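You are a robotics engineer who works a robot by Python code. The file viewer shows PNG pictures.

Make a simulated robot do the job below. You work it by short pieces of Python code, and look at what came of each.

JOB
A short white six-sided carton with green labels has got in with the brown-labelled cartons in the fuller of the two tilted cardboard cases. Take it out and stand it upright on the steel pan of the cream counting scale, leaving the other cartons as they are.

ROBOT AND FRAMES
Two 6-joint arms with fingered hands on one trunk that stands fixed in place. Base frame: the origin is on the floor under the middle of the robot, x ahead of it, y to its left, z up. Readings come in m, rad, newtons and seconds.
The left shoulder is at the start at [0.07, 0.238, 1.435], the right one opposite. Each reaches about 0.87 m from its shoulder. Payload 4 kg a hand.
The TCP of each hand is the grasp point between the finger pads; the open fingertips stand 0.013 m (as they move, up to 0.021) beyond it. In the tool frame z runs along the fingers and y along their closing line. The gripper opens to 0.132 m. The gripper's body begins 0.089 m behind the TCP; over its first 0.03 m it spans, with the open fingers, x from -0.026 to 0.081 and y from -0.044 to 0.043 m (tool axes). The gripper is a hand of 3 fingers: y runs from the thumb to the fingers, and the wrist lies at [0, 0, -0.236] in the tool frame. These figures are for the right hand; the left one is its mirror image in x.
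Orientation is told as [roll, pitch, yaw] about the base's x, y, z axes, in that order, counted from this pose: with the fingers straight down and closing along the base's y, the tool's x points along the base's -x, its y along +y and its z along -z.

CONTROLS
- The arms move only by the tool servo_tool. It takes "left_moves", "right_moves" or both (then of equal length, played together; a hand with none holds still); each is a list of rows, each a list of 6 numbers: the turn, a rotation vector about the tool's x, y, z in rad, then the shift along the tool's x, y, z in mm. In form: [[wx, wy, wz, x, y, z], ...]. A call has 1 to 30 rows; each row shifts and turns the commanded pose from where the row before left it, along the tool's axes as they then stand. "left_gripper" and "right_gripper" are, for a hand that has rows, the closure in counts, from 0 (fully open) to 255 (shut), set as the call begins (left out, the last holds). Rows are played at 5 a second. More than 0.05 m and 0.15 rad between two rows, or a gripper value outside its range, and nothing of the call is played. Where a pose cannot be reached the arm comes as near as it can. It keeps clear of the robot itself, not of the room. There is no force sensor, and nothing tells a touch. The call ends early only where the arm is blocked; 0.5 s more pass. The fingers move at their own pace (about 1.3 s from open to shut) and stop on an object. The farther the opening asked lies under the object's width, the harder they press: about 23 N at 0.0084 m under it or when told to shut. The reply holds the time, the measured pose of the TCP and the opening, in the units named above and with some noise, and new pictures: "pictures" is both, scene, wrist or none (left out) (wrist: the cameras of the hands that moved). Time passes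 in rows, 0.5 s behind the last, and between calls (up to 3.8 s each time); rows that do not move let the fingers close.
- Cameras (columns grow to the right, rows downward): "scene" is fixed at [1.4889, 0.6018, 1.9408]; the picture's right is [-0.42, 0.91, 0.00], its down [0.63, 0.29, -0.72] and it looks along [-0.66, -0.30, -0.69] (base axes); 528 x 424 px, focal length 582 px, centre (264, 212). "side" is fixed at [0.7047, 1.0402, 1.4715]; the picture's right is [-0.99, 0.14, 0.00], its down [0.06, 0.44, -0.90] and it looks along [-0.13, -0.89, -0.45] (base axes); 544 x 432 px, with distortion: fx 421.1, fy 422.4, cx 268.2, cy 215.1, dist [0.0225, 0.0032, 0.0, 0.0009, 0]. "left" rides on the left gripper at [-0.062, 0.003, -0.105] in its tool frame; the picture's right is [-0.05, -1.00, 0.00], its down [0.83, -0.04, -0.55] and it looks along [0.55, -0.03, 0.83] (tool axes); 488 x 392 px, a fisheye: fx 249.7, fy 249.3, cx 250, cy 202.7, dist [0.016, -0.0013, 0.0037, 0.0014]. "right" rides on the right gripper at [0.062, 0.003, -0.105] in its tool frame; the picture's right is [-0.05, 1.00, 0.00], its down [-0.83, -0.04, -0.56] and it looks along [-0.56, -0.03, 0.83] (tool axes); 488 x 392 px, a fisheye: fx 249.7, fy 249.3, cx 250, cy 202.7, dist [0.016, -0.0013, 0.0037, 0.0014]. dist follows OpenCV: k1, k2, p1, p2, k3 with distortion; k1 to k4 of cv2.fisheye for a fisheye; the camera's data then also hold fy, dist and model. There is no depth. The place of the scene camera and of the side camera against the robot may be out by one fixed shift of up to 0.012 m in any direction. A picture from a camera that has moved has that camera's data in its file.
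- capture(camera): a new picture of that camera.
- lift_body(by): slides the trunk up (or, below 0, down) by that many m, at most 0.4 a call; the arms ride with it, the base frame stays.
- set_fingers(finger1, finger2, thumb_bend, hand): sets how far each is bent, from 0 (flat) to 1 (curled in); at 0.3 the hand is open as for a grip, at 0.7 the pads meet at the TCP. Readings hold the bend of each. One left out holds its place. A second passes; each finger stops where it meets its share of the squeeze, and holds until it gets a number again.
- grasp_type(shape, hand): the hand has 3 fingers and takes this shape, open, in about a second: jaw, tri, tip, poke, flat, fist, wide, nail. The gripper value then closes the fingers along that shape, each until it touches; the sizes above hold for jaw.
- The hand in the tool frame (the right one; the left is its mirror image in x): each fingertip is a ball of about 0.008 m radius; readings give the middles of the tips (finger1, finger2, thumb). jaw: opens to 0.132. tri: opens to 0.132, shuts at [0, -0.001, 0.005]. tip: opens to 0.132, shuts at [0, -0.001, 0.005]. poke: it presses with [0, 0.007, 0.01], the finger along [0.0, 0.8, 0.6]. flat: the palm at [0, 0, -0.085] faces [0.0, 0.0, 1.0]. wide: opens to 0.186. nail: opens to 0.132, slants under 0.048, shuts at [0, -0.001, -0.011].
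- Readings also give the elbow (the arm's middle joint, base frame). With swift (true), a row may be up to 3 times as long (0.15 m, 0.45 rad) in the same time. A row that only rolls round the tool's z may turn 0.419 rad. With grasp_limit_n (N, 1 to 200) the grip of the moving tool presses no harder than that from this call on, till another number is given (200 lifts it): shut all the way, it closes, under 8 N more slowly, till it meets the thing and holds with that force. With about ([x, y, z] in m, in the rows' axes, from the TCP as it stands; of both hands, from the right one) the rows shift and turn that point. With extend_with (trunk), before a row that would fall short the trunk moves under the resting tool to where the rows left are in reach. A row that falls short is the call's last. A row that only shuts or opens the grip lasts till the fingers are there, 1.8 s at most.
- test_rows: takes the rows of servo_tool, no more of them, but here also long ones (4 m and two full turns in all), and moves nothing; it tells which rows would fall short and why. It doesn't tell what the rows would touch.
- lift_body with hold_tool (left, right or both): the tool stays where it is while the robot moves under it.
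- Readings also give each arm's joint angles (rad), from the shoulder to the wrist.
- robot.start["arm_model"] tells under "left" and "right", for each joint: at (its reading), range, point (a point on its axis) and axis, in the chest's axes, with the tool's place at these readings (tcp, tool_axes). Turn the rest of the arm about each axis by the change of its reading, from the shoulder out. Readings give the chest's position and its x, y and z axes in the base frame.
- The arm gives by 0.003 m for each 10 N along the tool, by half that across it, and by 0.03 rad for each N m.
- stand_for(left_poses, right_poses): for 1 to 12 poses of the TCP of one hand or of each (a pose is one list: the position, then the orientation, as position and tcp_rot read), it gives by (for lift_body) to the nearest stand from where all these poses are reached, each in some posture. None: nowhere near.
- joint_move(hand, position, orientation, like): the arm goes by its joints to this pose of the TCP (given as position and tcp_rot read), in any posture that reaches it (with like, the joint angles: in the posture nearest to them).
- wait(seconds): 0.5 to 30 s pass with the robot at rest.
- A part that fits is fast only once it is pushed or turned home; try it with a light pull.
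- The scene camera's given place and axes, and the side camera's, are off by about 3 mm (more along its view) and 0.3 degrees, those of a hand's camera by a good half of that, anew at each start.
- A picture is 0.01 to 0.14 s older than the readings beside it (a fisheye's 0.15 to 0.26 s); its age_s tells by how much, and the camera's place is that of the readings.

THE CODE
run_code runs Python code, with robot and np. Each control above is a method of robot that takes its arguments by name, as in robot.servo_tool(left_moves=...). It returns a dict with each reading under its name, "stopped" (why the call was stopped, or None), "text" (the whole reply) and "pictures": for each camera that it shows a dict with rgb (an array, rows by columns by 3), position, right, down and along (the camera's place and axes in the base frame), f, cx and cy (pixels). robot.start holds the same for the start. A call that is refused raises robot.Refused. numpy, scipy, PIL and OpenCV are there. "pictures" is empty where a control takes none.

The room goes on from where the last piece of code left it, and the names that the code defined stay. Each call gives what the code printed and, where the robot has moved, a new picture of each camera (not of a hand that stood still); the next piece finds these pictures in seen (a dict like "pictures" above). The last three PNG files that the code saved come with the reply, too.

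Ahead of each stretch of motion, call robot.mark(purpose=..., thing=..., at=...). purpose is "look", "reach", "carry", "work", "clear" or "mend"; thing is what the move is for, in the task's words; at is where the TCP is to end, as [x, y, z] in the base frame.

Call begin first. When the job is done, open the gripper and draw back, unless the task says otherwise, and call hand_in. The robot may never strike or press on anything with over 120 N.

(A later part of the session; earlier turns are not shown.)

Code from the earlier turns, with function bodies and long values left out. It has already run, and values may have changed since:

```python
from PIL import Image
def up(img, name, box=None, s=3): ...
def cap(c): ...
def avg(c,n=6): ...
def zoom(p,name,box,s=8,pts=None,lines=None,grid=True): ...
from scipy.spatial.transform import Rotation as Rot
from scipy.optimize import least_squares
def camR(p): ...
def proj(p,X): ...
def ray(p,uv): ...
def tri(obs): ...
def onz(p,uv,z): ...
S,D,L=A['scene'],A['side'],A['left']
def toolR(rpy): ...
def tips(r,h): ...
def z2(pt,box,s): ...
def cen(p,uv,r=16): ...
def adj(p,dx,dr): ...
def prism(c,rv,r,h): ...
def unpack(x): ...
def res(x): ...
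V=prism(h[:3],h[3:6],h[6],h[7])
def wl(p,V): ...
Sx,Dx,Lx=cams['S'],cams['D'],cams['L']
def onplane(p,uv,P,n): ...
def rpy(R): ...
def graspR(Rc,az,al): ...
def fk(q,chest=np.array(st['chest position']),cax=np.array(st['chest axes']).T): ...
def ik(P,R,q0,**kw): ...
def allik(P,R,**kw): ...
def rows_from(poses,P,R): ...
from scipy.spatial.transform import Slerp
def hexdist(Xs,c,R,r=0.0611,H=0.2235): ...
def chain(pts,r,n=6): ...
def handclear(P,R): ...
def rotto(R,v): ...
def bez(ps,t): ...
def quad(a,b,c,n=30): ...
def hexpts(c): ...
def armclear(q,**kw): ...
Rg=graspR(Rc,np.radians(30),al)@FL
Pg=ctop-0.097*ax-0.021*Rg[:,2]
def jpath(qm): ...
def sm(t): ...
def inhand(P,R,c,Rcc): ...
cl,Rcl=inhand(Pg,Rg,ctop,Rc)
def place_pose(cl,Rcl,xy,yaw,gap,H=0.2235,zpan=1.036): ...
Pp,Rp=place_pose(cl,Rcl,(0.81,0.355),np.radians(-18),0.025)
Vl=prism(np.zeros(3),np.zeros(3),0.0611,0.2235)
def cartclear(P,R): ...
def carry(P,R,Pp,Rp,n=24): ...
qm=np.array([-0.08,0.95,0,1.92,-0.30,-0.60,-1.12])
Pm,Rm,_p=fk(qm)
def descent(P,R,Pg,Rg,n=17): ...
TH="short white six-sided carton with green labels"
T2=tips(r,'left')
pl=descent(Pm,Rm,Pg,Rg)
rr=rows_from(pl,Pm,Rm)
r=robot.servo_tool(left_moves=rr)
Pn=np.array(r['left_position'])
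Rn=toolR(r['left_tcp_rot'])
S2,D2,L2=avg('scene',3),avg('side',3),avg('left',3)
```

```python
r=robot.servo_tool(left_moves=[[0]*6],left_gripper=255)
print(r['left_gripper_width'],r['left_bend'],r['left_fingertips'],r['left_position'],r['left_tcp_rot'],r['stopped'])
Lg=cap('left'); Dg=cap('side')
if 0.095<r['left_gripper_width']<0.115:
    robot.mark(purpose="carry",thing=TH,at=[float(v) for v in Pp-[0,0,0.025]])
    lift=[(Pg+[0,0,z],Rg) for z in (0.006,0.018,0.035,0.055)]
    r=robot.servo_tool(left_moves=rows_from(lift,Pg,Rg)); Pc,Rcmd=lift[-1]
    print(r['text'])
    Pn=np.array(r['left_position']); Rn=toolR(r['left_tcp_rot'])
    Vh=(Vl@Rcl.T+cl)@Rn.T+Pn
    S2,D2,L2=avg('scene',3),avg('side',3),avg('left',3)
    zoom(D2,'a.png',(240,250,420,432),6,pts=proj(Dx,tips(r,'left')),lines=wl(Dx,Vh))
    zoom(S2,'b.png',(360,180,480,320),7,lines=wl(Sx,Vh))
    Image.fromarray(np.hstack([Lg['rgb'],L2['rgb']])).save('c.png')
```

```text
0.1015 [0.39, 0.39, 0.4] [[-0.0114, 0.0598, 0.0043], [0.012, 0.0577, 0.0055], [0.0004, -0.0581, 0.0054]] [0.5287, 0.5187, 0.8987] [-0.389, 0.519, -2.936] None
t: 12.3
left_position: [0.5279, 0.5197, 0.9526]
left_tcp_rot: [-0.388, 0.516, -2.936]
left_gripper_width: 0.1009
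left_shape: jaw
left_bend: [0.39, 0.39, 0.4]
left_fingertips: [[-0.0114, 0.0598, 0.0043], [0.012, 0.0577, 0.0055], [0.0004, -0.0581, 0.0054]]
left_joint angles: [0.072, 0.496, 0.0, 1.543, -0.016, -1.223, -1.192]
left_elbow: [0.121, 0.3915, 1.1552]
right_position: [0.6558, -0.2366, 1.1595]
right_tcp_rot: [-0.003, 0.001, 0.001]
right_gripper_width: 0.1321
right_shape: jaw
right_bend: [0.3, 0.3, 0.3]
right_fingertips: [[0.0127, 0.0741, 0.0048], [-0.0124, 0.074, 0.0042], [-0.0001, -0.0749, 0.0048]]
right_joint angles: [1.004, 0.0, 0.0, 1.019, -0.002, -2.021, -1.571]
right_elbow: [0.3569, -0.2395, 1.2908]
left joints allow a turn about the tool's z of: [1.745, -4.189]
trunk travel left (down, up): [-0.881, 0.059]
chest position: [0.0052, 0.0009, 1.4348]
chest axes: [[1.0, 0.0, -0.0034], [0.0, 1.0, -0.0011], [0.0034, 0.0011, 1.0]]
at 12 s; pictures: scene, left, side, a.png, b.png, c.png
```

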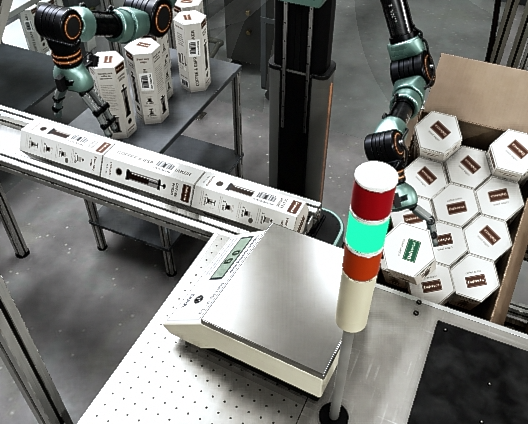

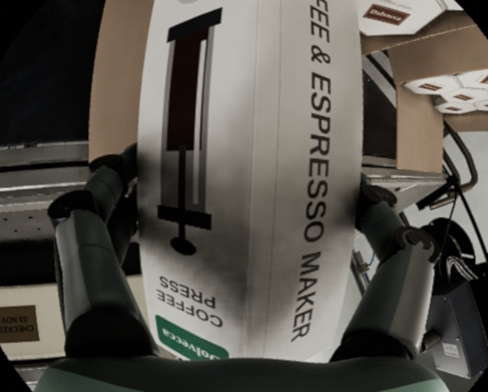

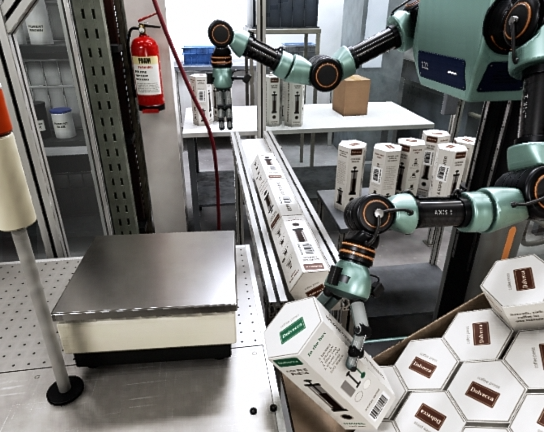

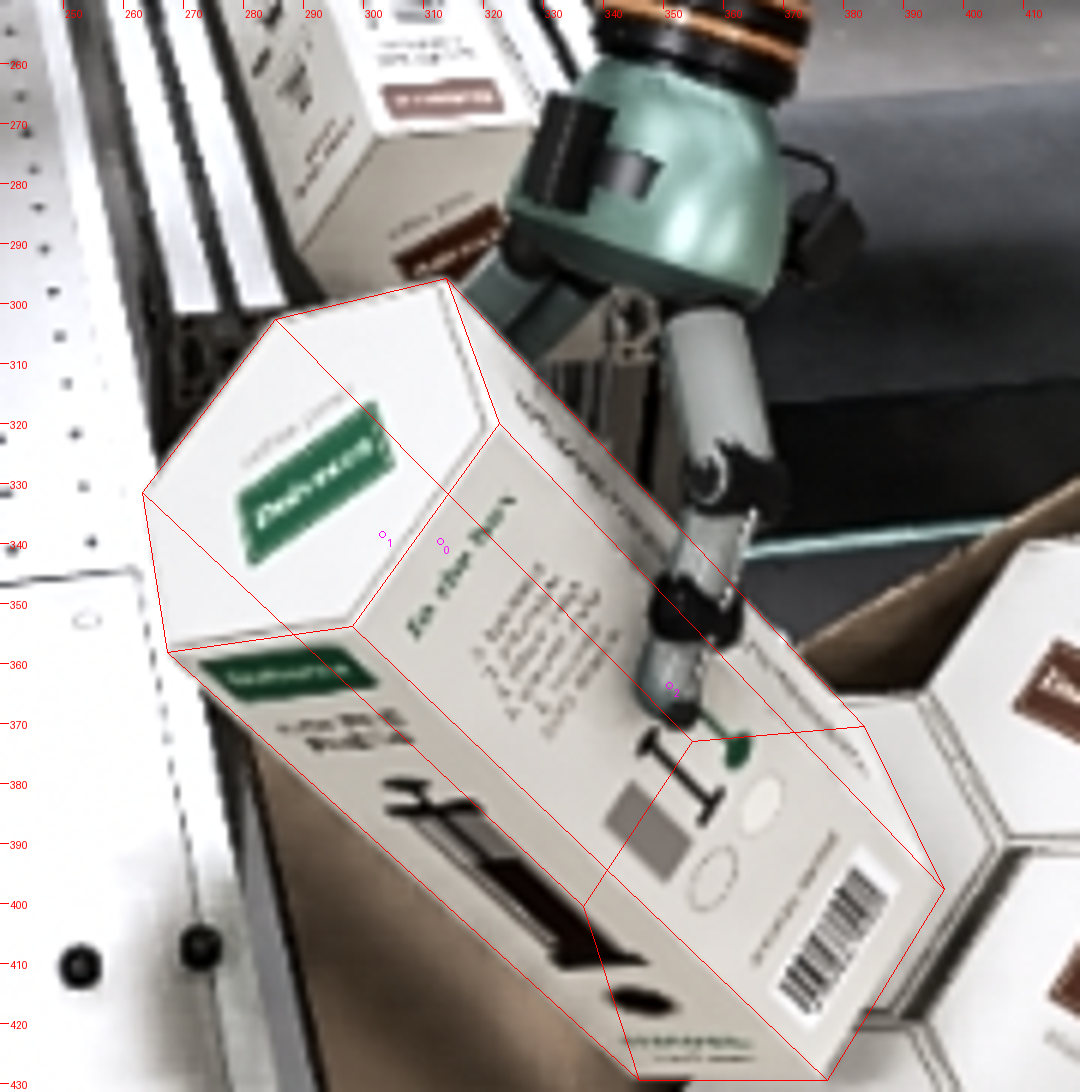

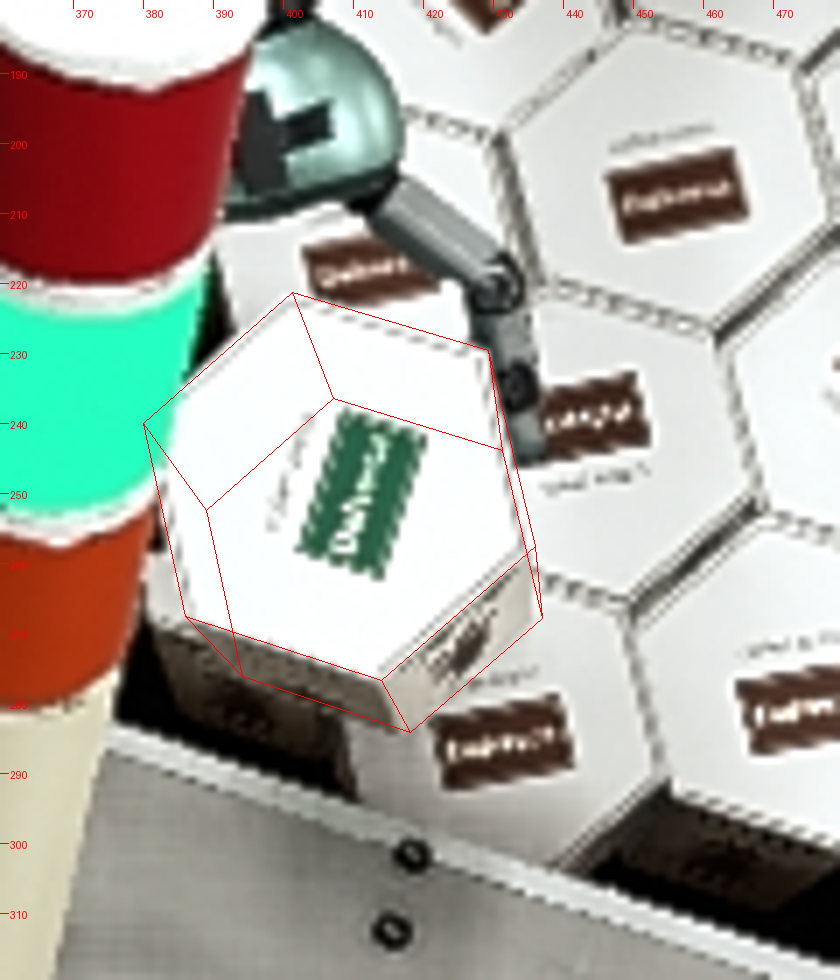

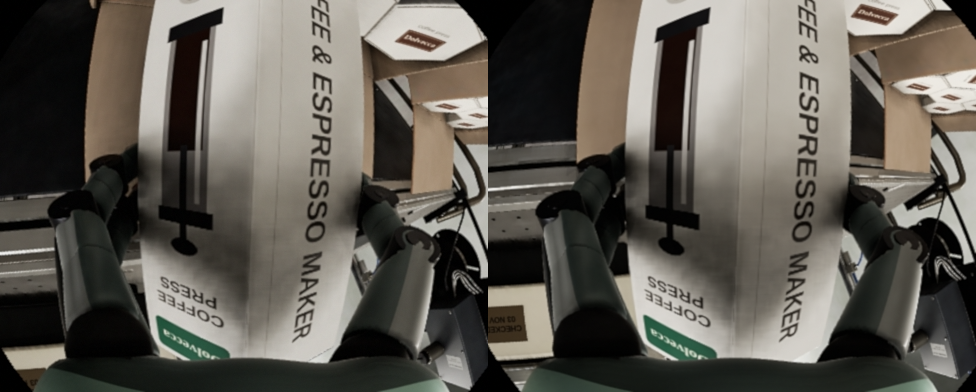

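```python
Pp,Rp=place_pose(cl,Rcl,(0.81,0.355),np.radians(-18),0.018)
def carry2(P,R,Pp,Rp,n=22):
    sl=Slerp([0,1],Rot.from_matrix([R,Rp])); out=[]
    for i in range(1,n+1):
        u=i/n; t=0.35*u+0.65*sm(u)
        out.append((bez([P,P+[0,0,0.15],P+[0.01,-0.01,0.31],Pp+[-0.09,0.05,0.10],Pp+[0,0,0.05],Pp],t),sl(sm((t-0.06)/0.74)).as_matrix()))
    return out
pl=carry2(Pc,Rcmd,Pp,Rp); rr=rows_from(pl,Pc,Rcmd); q=np.array(r['left_joint angles'])
mins=[]
for (P,R),row in zip(pl,rr):
    q,e=ik(P,R,q); cc=cartclear(P,R); mins.append((armclear(q)[1],min(cc[0].values()),np.linalg.norm(row[:3]),np.linalg.norm(row[3:])))
mins=np.array(mins); print(mins.T)
tt=robot.test_rows(left_moves=rr)['text']; print(tt)
if tt.startswith('every row') and mins[:,0].min()>0.035 and mins[:-3,1].min()>0.025:
    r=robot.servo_tool(left_moves=rr); Pc,Rcmd=pl[-1]
    print(r['text'])
    Pn=np.array(r['left_position']); Rn=toolR(r['left_tcp_rot'])
    Vh=(Vl@Rcl.T+cl)@Rn.T+Pn; print(Vh)
    S2,D2,L2=avg('scene',4),avg('side',4),avg('left',3)
    zoom(D2,'a.png',(90,120,240,300),7,lines=wl(Dx,Vh))
    zoom(S2,'b.png',(220,170,350,340),7,lines=wl(Sx,Vh))
```

```text
[[ 0.048   0.046   0.045   0.046   0.05    0.056   0.063   0.068   0.072
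   0.074   0.079   0.087   0.097   0.108   0.122   0.136   0.149   0.149
   0.14    0.132   0.125   0.12  ]
 [ 0.041   0.04    0.04    0.05    0.067   0.081   0.09    0.088   0.073
   0.047   0.045   0.058   0.067   0.07    0.069   0.063   0.055   0.046
   0.037   0.029   0.022   0.017 ]
 [ 0.      0.      0.0017  0.012   0.026   0.0416  0.0571  0.0708  0.0811
   0.0869  0.0871  0.0817  0.0708  0.0553  0.0364  0.0159  0.0008  0.
   0.      0.      0.      0.    ]
 [14.8904 20.4087 25.1936 29.0474 31.826  33.5206 34.2952 34.4501 34.307
  34.0563 33.6643 32.9098 31.5243 29.3376 26.3602 22.7889 18.9534 15.2288
  11.9286  9.1997  6.9621  4.9644]]
every row is in reach
left fingertips at the last pose, as now bent (base frame): [[0.803, 0.293, 1.176], [0.813, 0.296, 1.198], [0.784, 0.409, 1.187]]
t: 17.8
left_position: [0.7914, 0.3506, 1.19]
left_tcp_rot: [0.001, 1.128, -2.927]
left_gripper_width: 0.1008
left_shape: jaw
left_bend: [0.39, 0.39, 0.4]
left_fingertips: [[-0.0114, 0.0598, 0.0043], [0.012, 0.0577, 0.0055], [0.0004, -0.0581, 0.0054]]
left_joint angles: [0.614, 0.166, 0.0, 1.368, -0.061, -0.869, -1.358]
left_elbow: [0.2748, 0.2892, 1.1935]
right_position: [0.6559, -0.2372, 1.1594]
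right_tcp_rot: [-0.003, 0.001, 0.001]
right_gripper_width: 0.1321
right_shape: jaw
right_bend: [0.3, 0.3, 0.3]
right_fingertips: [[0.0127, 0.0741, 0.0048], [-0.0124, 0.074, 0.0042], [-0.0001, -0.0749, 0.0048]]
right_joint angles: [1.0, 0.0, 0.0, 1.028, -0.002, -2.025, -1.571]
right_elbow: [0.3536, -0.2394, 1.2876]
left joints allow a turn about the tool's z of: [1.571, -4.363]
trunk travel left (down, up): [-0.881, 0.059]
chest position: [0.0069, 0.0013, 1.4346]
chest axes: [[1.0, 0.0, -0.0042], [0.0, 1.0, -0.0006], [0.0042, 0.0006, 1.0]]
[[0.7508 0.3418 1.2784]
 [0.7695 0.4    1.2782]
 [0.8292 0.413  1.2778]
 [0.8703 0.3678 1.2776]
 [0.8516 0.3096 1.2778]
 [0.7919 0.2966 1.2782]
 [0.7494 0.3414 1.0549]
 [0.7681 0.3996 1.0547]
 [0.8278 0.4126 1.0543]
 [0.8689 0.3674 1.0541]
 [0.8502 0.3092 1.0543]
 [0.7905 0.2962 1.0547]]
at 18 s; pictures: scene, left, side, a.png, b.png
```

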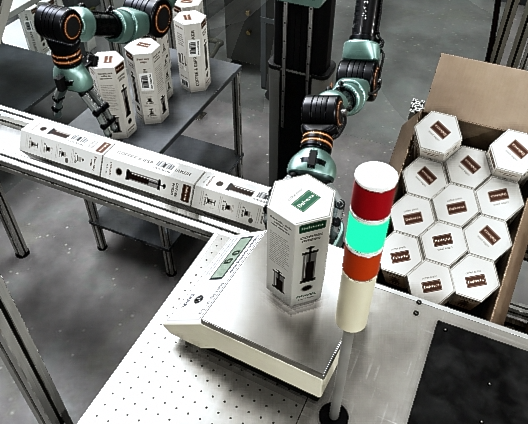

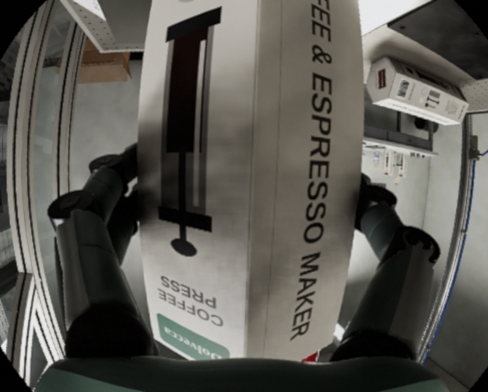

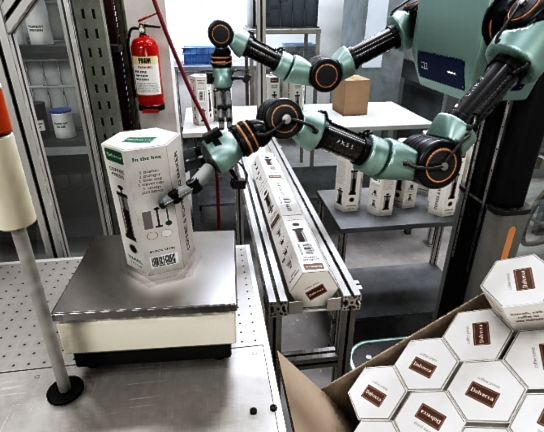

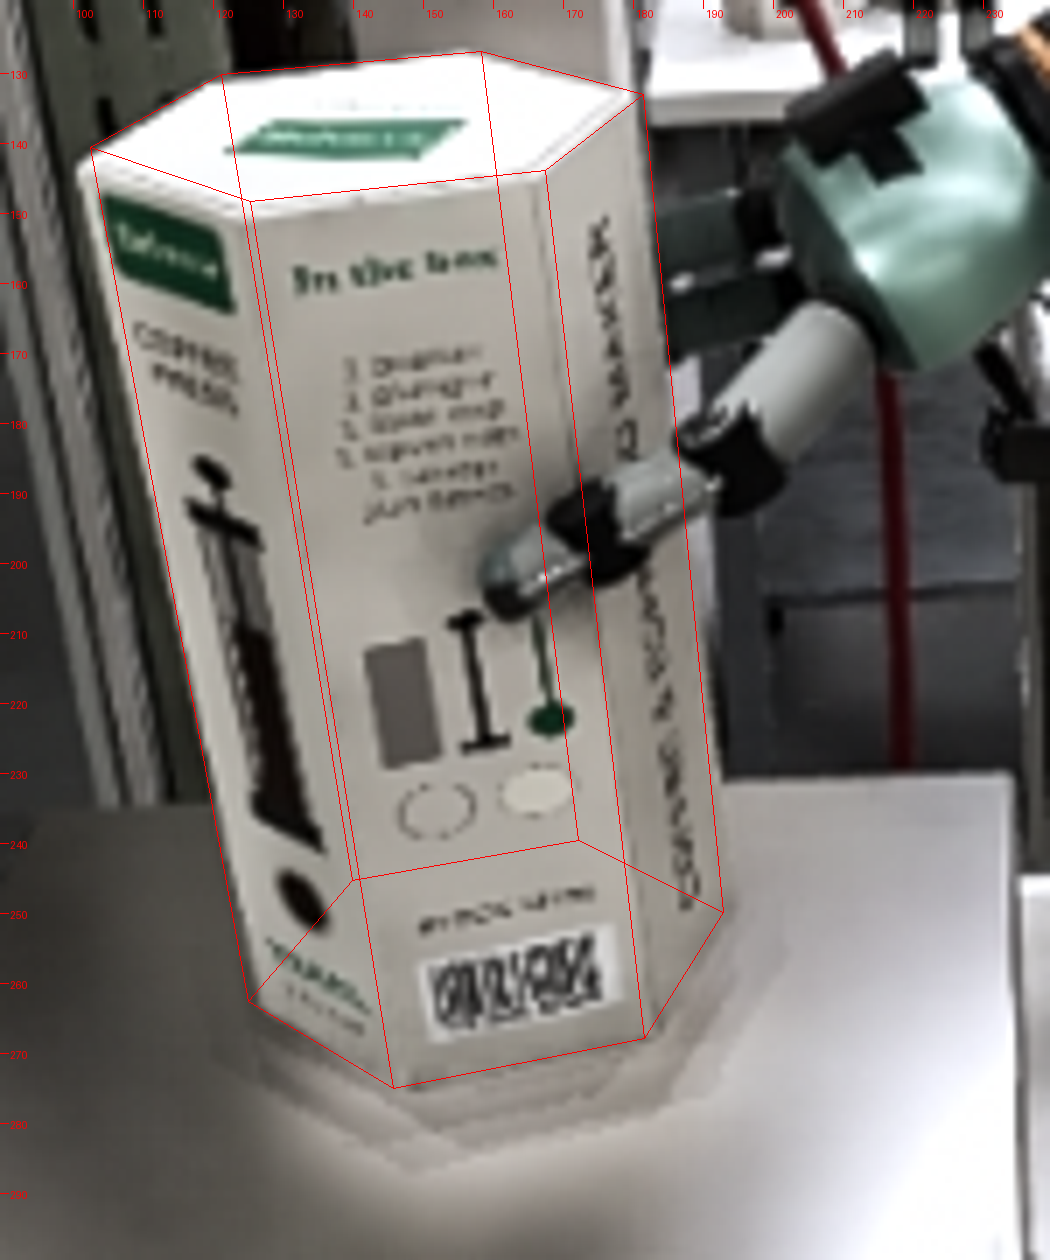

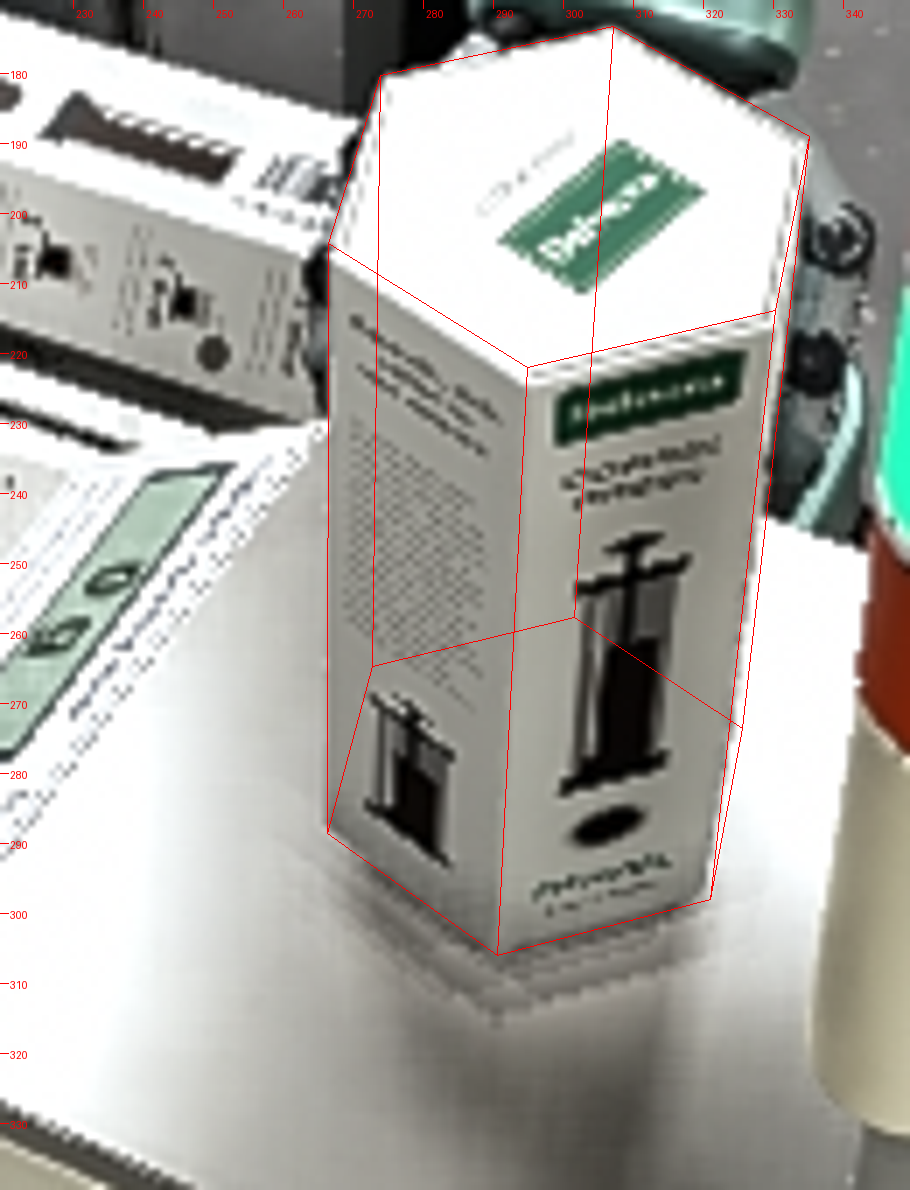

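```python
ho=[(Dx,3,(100.4,143.8)),(Dx,2,(124.2,151.2)),(Dx,1,(165.9,145.5)),(Dx,0,(180.9,133.1)),(Dx,8,(145.9,275.1)),(Dx,7,(182.1,268.1)),(Dx,6,(192.9,249.8)),(Dx,9,(125.5,262.8)),
    (Sx,3,(294.6,225.2)),(Sx,2,(330.5,216.4)),(Sx,4,(266.4,205.9)),(Sx,9,(290.5,306.2)),(Sx,8,(320.2,298.4)),(Sx,10,(266.4,288.4)),(Sx,5,(273.8,180.2)),(Sx,0,(307,173.3)),(Sx,1,(335,189.5))]
f=lambda z: np.concatenate([proj(p,prism(z[:3],z[3:6],z[6],z[7])[i])[0]-uv for p,i,uv in ho])
s=least_squares(f,[0.81,0.355,1.278,0,0,-0.31,0.061,0.2235]); z=s.x; print(z,np.abs(s.fun).max())
Vf=prism(z[:3],z[3:6],z[6],z[7]); print(Vf[6:]); Rf=Rot.from_rotvec(z[3:6]).as_matrix(); print(Rf[:,2])
```

```text
[ 0.8126  0.3558  1.2762 -0.0147  0.0173 -0.3093  0.0617  0.2225] 1.2648630601639468
[[0.748  0.3401 1.055 ]
 [0.7668 0.3988 1.054 ]
 [0.8271 0.4119 1.0526]
 [0.8686 0.3663 1.0524]
 [0.8498 0.3075 1.0534]
 [0.7895 0.2944 1.0548]]
[0.0193 0.0118 0.9997]
at 18 s; pictures: none, as the robot has not moved
```

```python
corr=np.cross(Rf[:,2],[0,0,1.])
pl=[(Pc-[0,0,d],rotto(Rcmd,corr*k)) for d,k in [(0.005,0.4),(0.010,0.8),(0.0135,1),(0.016,1),(0.0175,1),(0.0188,1)]]
r=robot.servo_tool(left_moves=rows_from(pl,Pc,Rcmd)); Pc,Rcmd=pl[-1]
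print(r['left_position'],r['left_tcp_rot'],r['left_gripper_width'],r['stopped'],Pc,rpy(Rcmd))
S2,D2=avg('scene',4),avg('side',4)
Vt=prism(np.array([0.809,0.353,1.036+0.2228]),np.array([0,0,-0.309]),0.0615,0.2228)
zoom(D2,'a.png',(90,120,240,300),6,lines=wl(Dx,Vt))
zoom(S2,'b.png',(195,170,350,340),6)
```

```text
[0.7899, 0.3511, 1.1738] [-0.019, 1.157, -2.947] 0.1009 None [0.7914 0.351  1.1706] [-0.0187  1.1557 -2.9492]
at 19 s; pictures: scene, left, side, a.png, b.png
```

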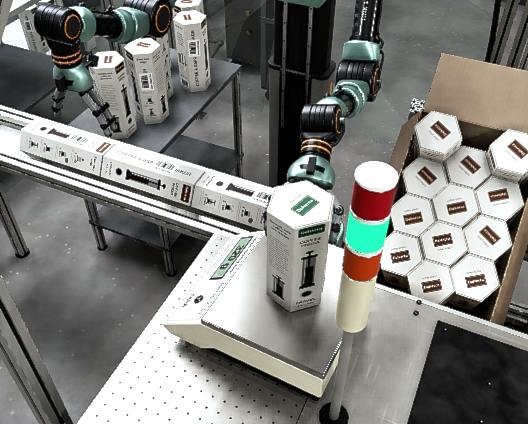

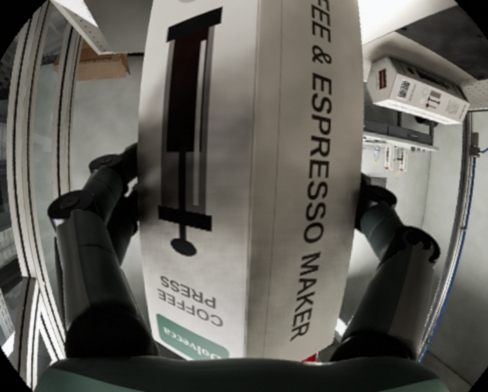

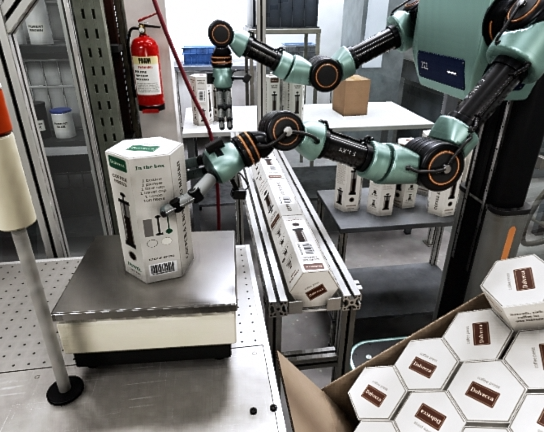

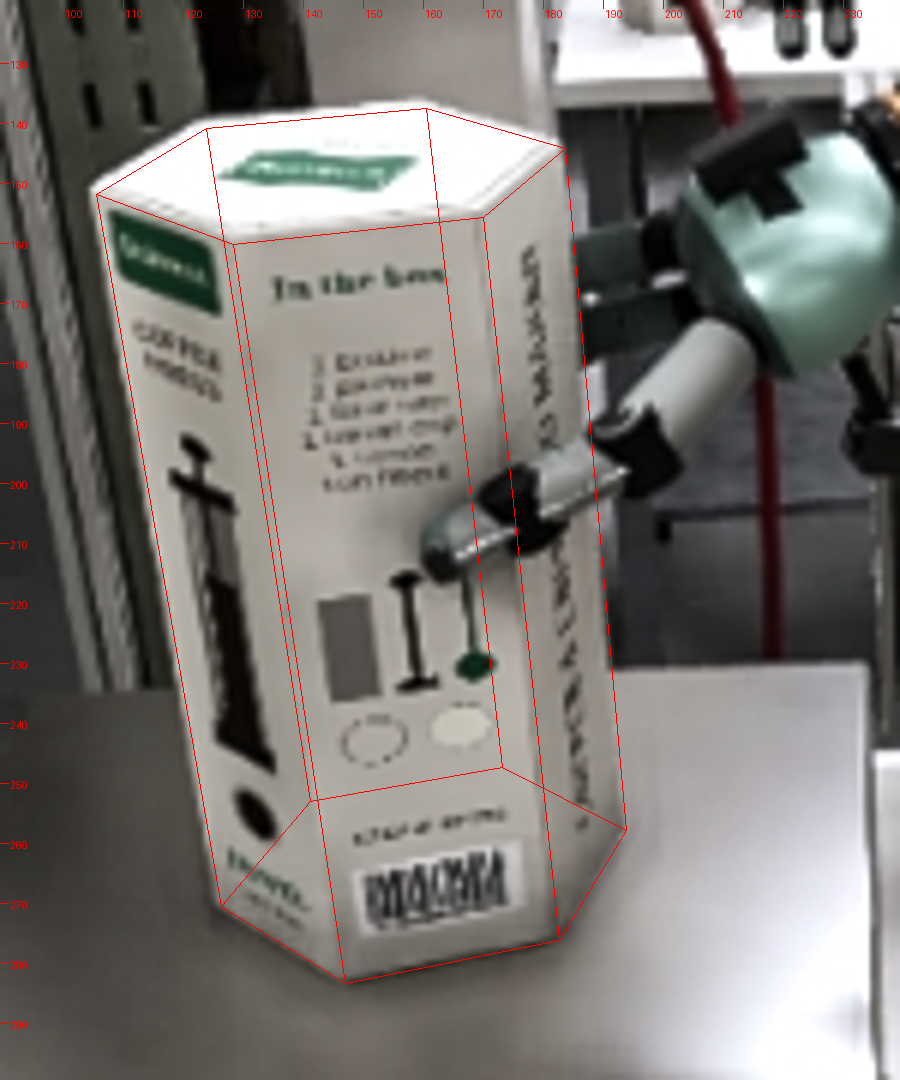

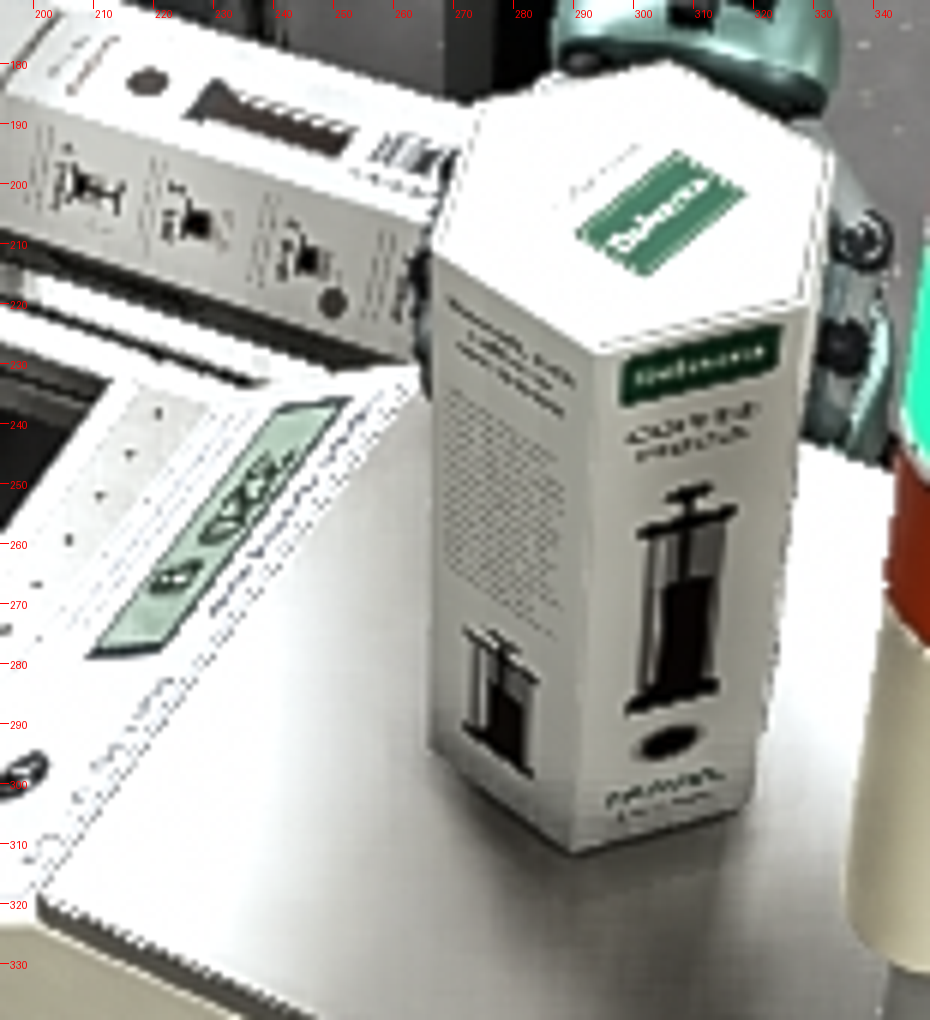

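```python
pl=[(Pc,Rcmd)]+[(Pc-d*Rcmd[:,2],Rcmd) for d in (0.008,0.025,0.05,0.08,0.105,0.12)]
q=np.array(r['left_joint angles'])
for P,R in pl:
    q,e=ik(P,R,q); print(armclear(q),end=' ')
robot.mark(purpose="clear",thing=TH,at=[float(v) for v in pl[-1][0]])
r=robot.servo_tool(left_moves=[[0]*6],left_gripper=0)
print(r['left_gripper_width'])
if r['left_gripper_width']>0.128:
    r=robot.servo_tool(left_moves=rows_from(pl[1:],Pc,Rcmd)); Pc,Rcmd=pl[-1]
    print(r['text'])
S3,D3=avg('scene',5),avg('side',5)
zoom(D3,'a.png',(40,100,330,330),4,lines=wl(Dx,Vt))
zoom(S3,'b.png',(160,150,370,400),5)
dS=np.abs(S3['rgb'].astype(int)-S['rgb']).max(2); dD=np.abs(D3['rgb'].astype(int)-D['rgb']).max(2)
Image.fromarray(np.clip(np.hstack([dS,dD[:424]])*3,0,255).astype(np.uint8)).save('c.png')
```

```text
('scale', np.float64(0.098)) ('scale', np.float64(0.101)) ('scale', np.float64(0.109)) ('scale', np.float64(0.122)) ('raised', np.float64(0.122)) ('raised', np.float64(0.115)) ('raised', np.float64(0.111)) 0.132
t: 22.7
left_position: [0.6843, 0.3307, 1.2181]
left_tcp_rot: [-0.016, 1.158, -2.942]
left_gripper_width: 0.132
left_shape: jaw
left_bend: [0.3, 0.3, 0.3]
left_fingertips: [[-0.0114, 0.0737, 0.0047], [0.0118, 0.0748, 0.0044], [0.0002, -0.0751, 0.0047]]
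left_joint angles: [0.332, 0.183, 0.0, 1.901, -0.08, -1.101, -1.319]
left_elbow: [0.2005, 0.2955, 1.1465]
right_position: [0.6573, -0.2379, 1.1607]
right_tcp_rot: [-0.003, 0.001, 0.001]
right_gripper_width: 0.1321
right_shape: jaw
right_bend: [0.3, 0.3, 0.3]
right_fingertips: [[0.0127, 0.0741, 0.0048], [-0.0124, 0.074, 0.0042], [-0.0001, -0.0749, 0.0048]]
right_joint angles: [1.004, 0.0, 0.0, 1.019, -0.002, -2.021, -1.571]
right_elbow: [0.358, -0.238, 1.2879]
left joints allow a turn about the tool's z of: [1.571, -4.189]
trunk travel left (down, up): [-0.881, 0.059]
chest position: [0.0043, -0.0, 1.4335]
chest axes: [[1.0, 0.0, -0.0031], [0.0, 1.0, -0.0002], [0.0031, 0.0002, 1.0]]
at 23 s; pictures: scene, left, side, a.png, b.png, c.png
```

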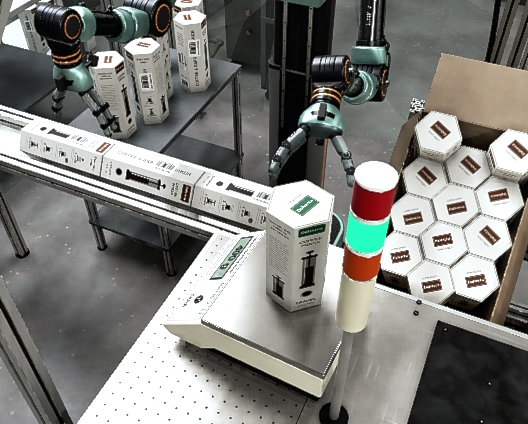

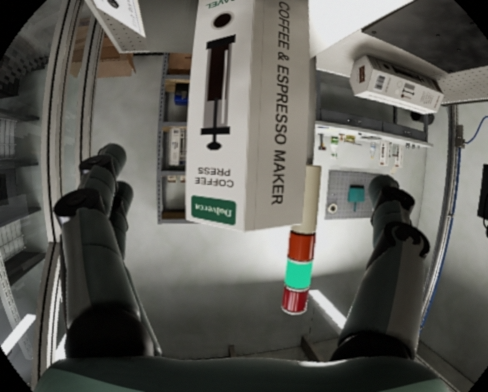

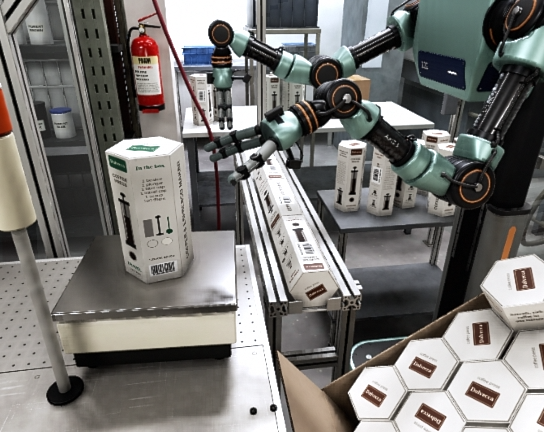

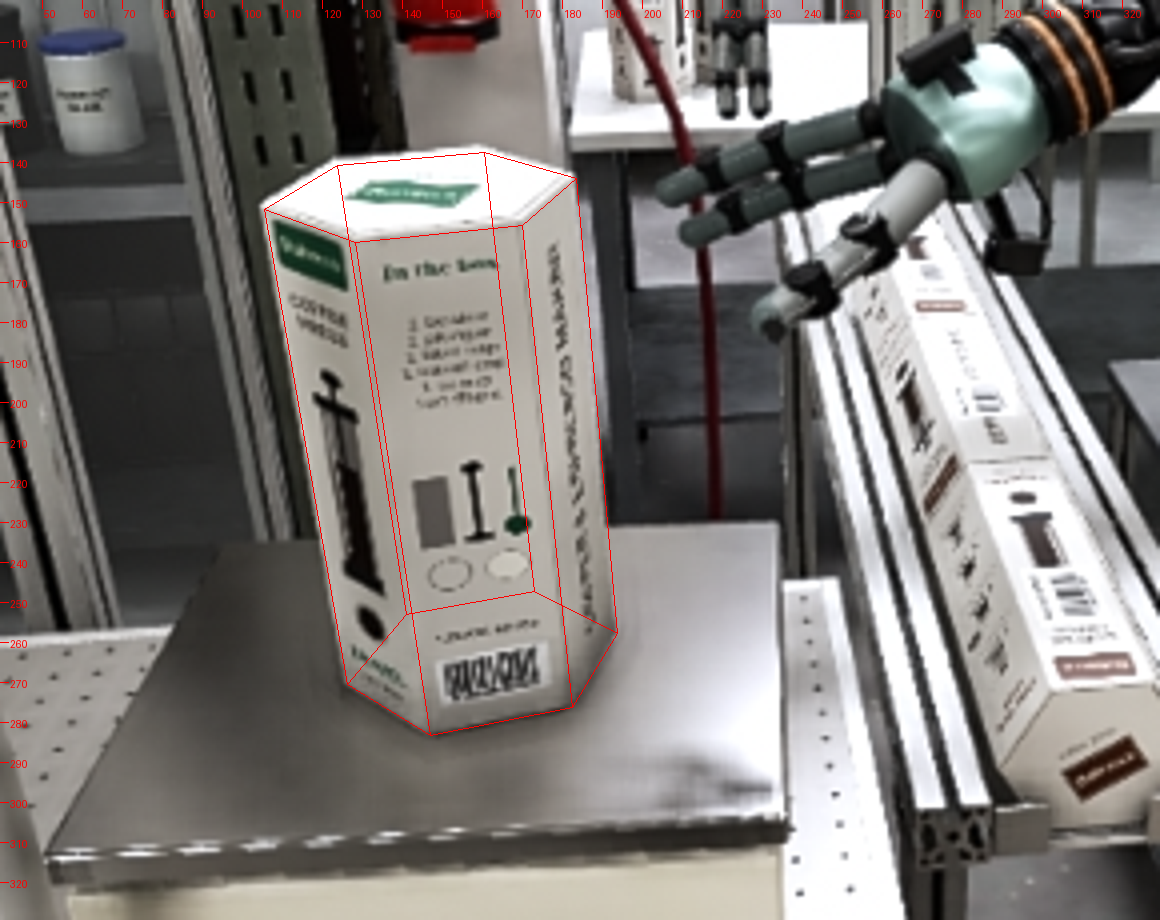

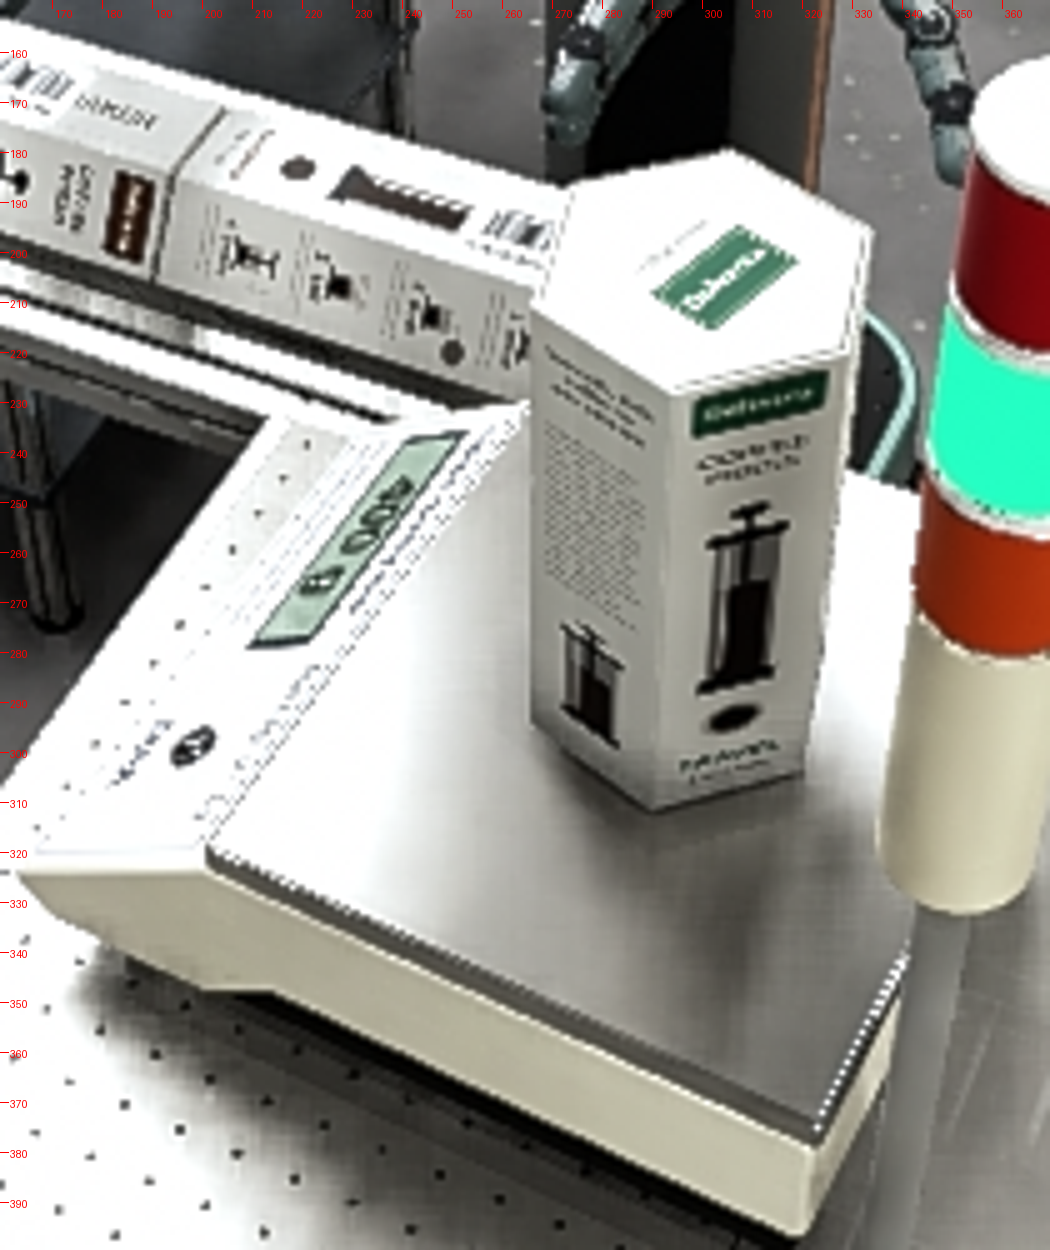

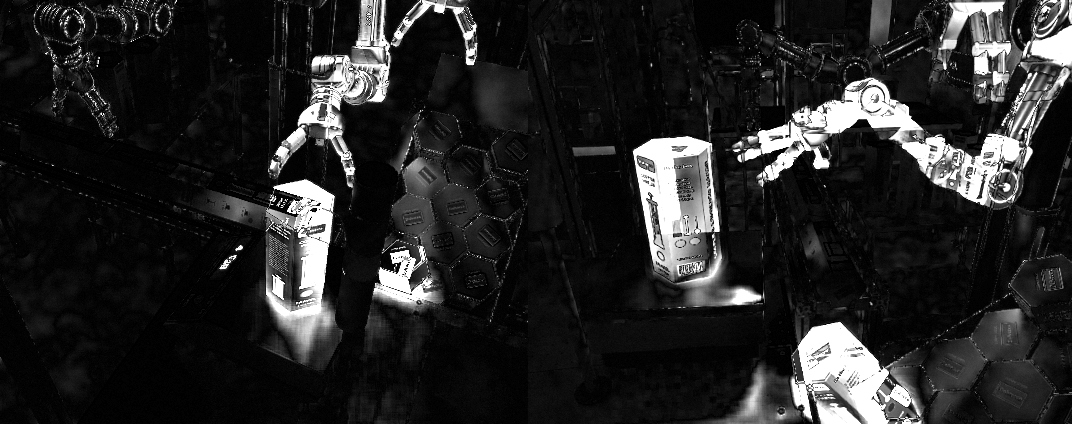

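Request:
hand_in()

```text
Handed in.
```

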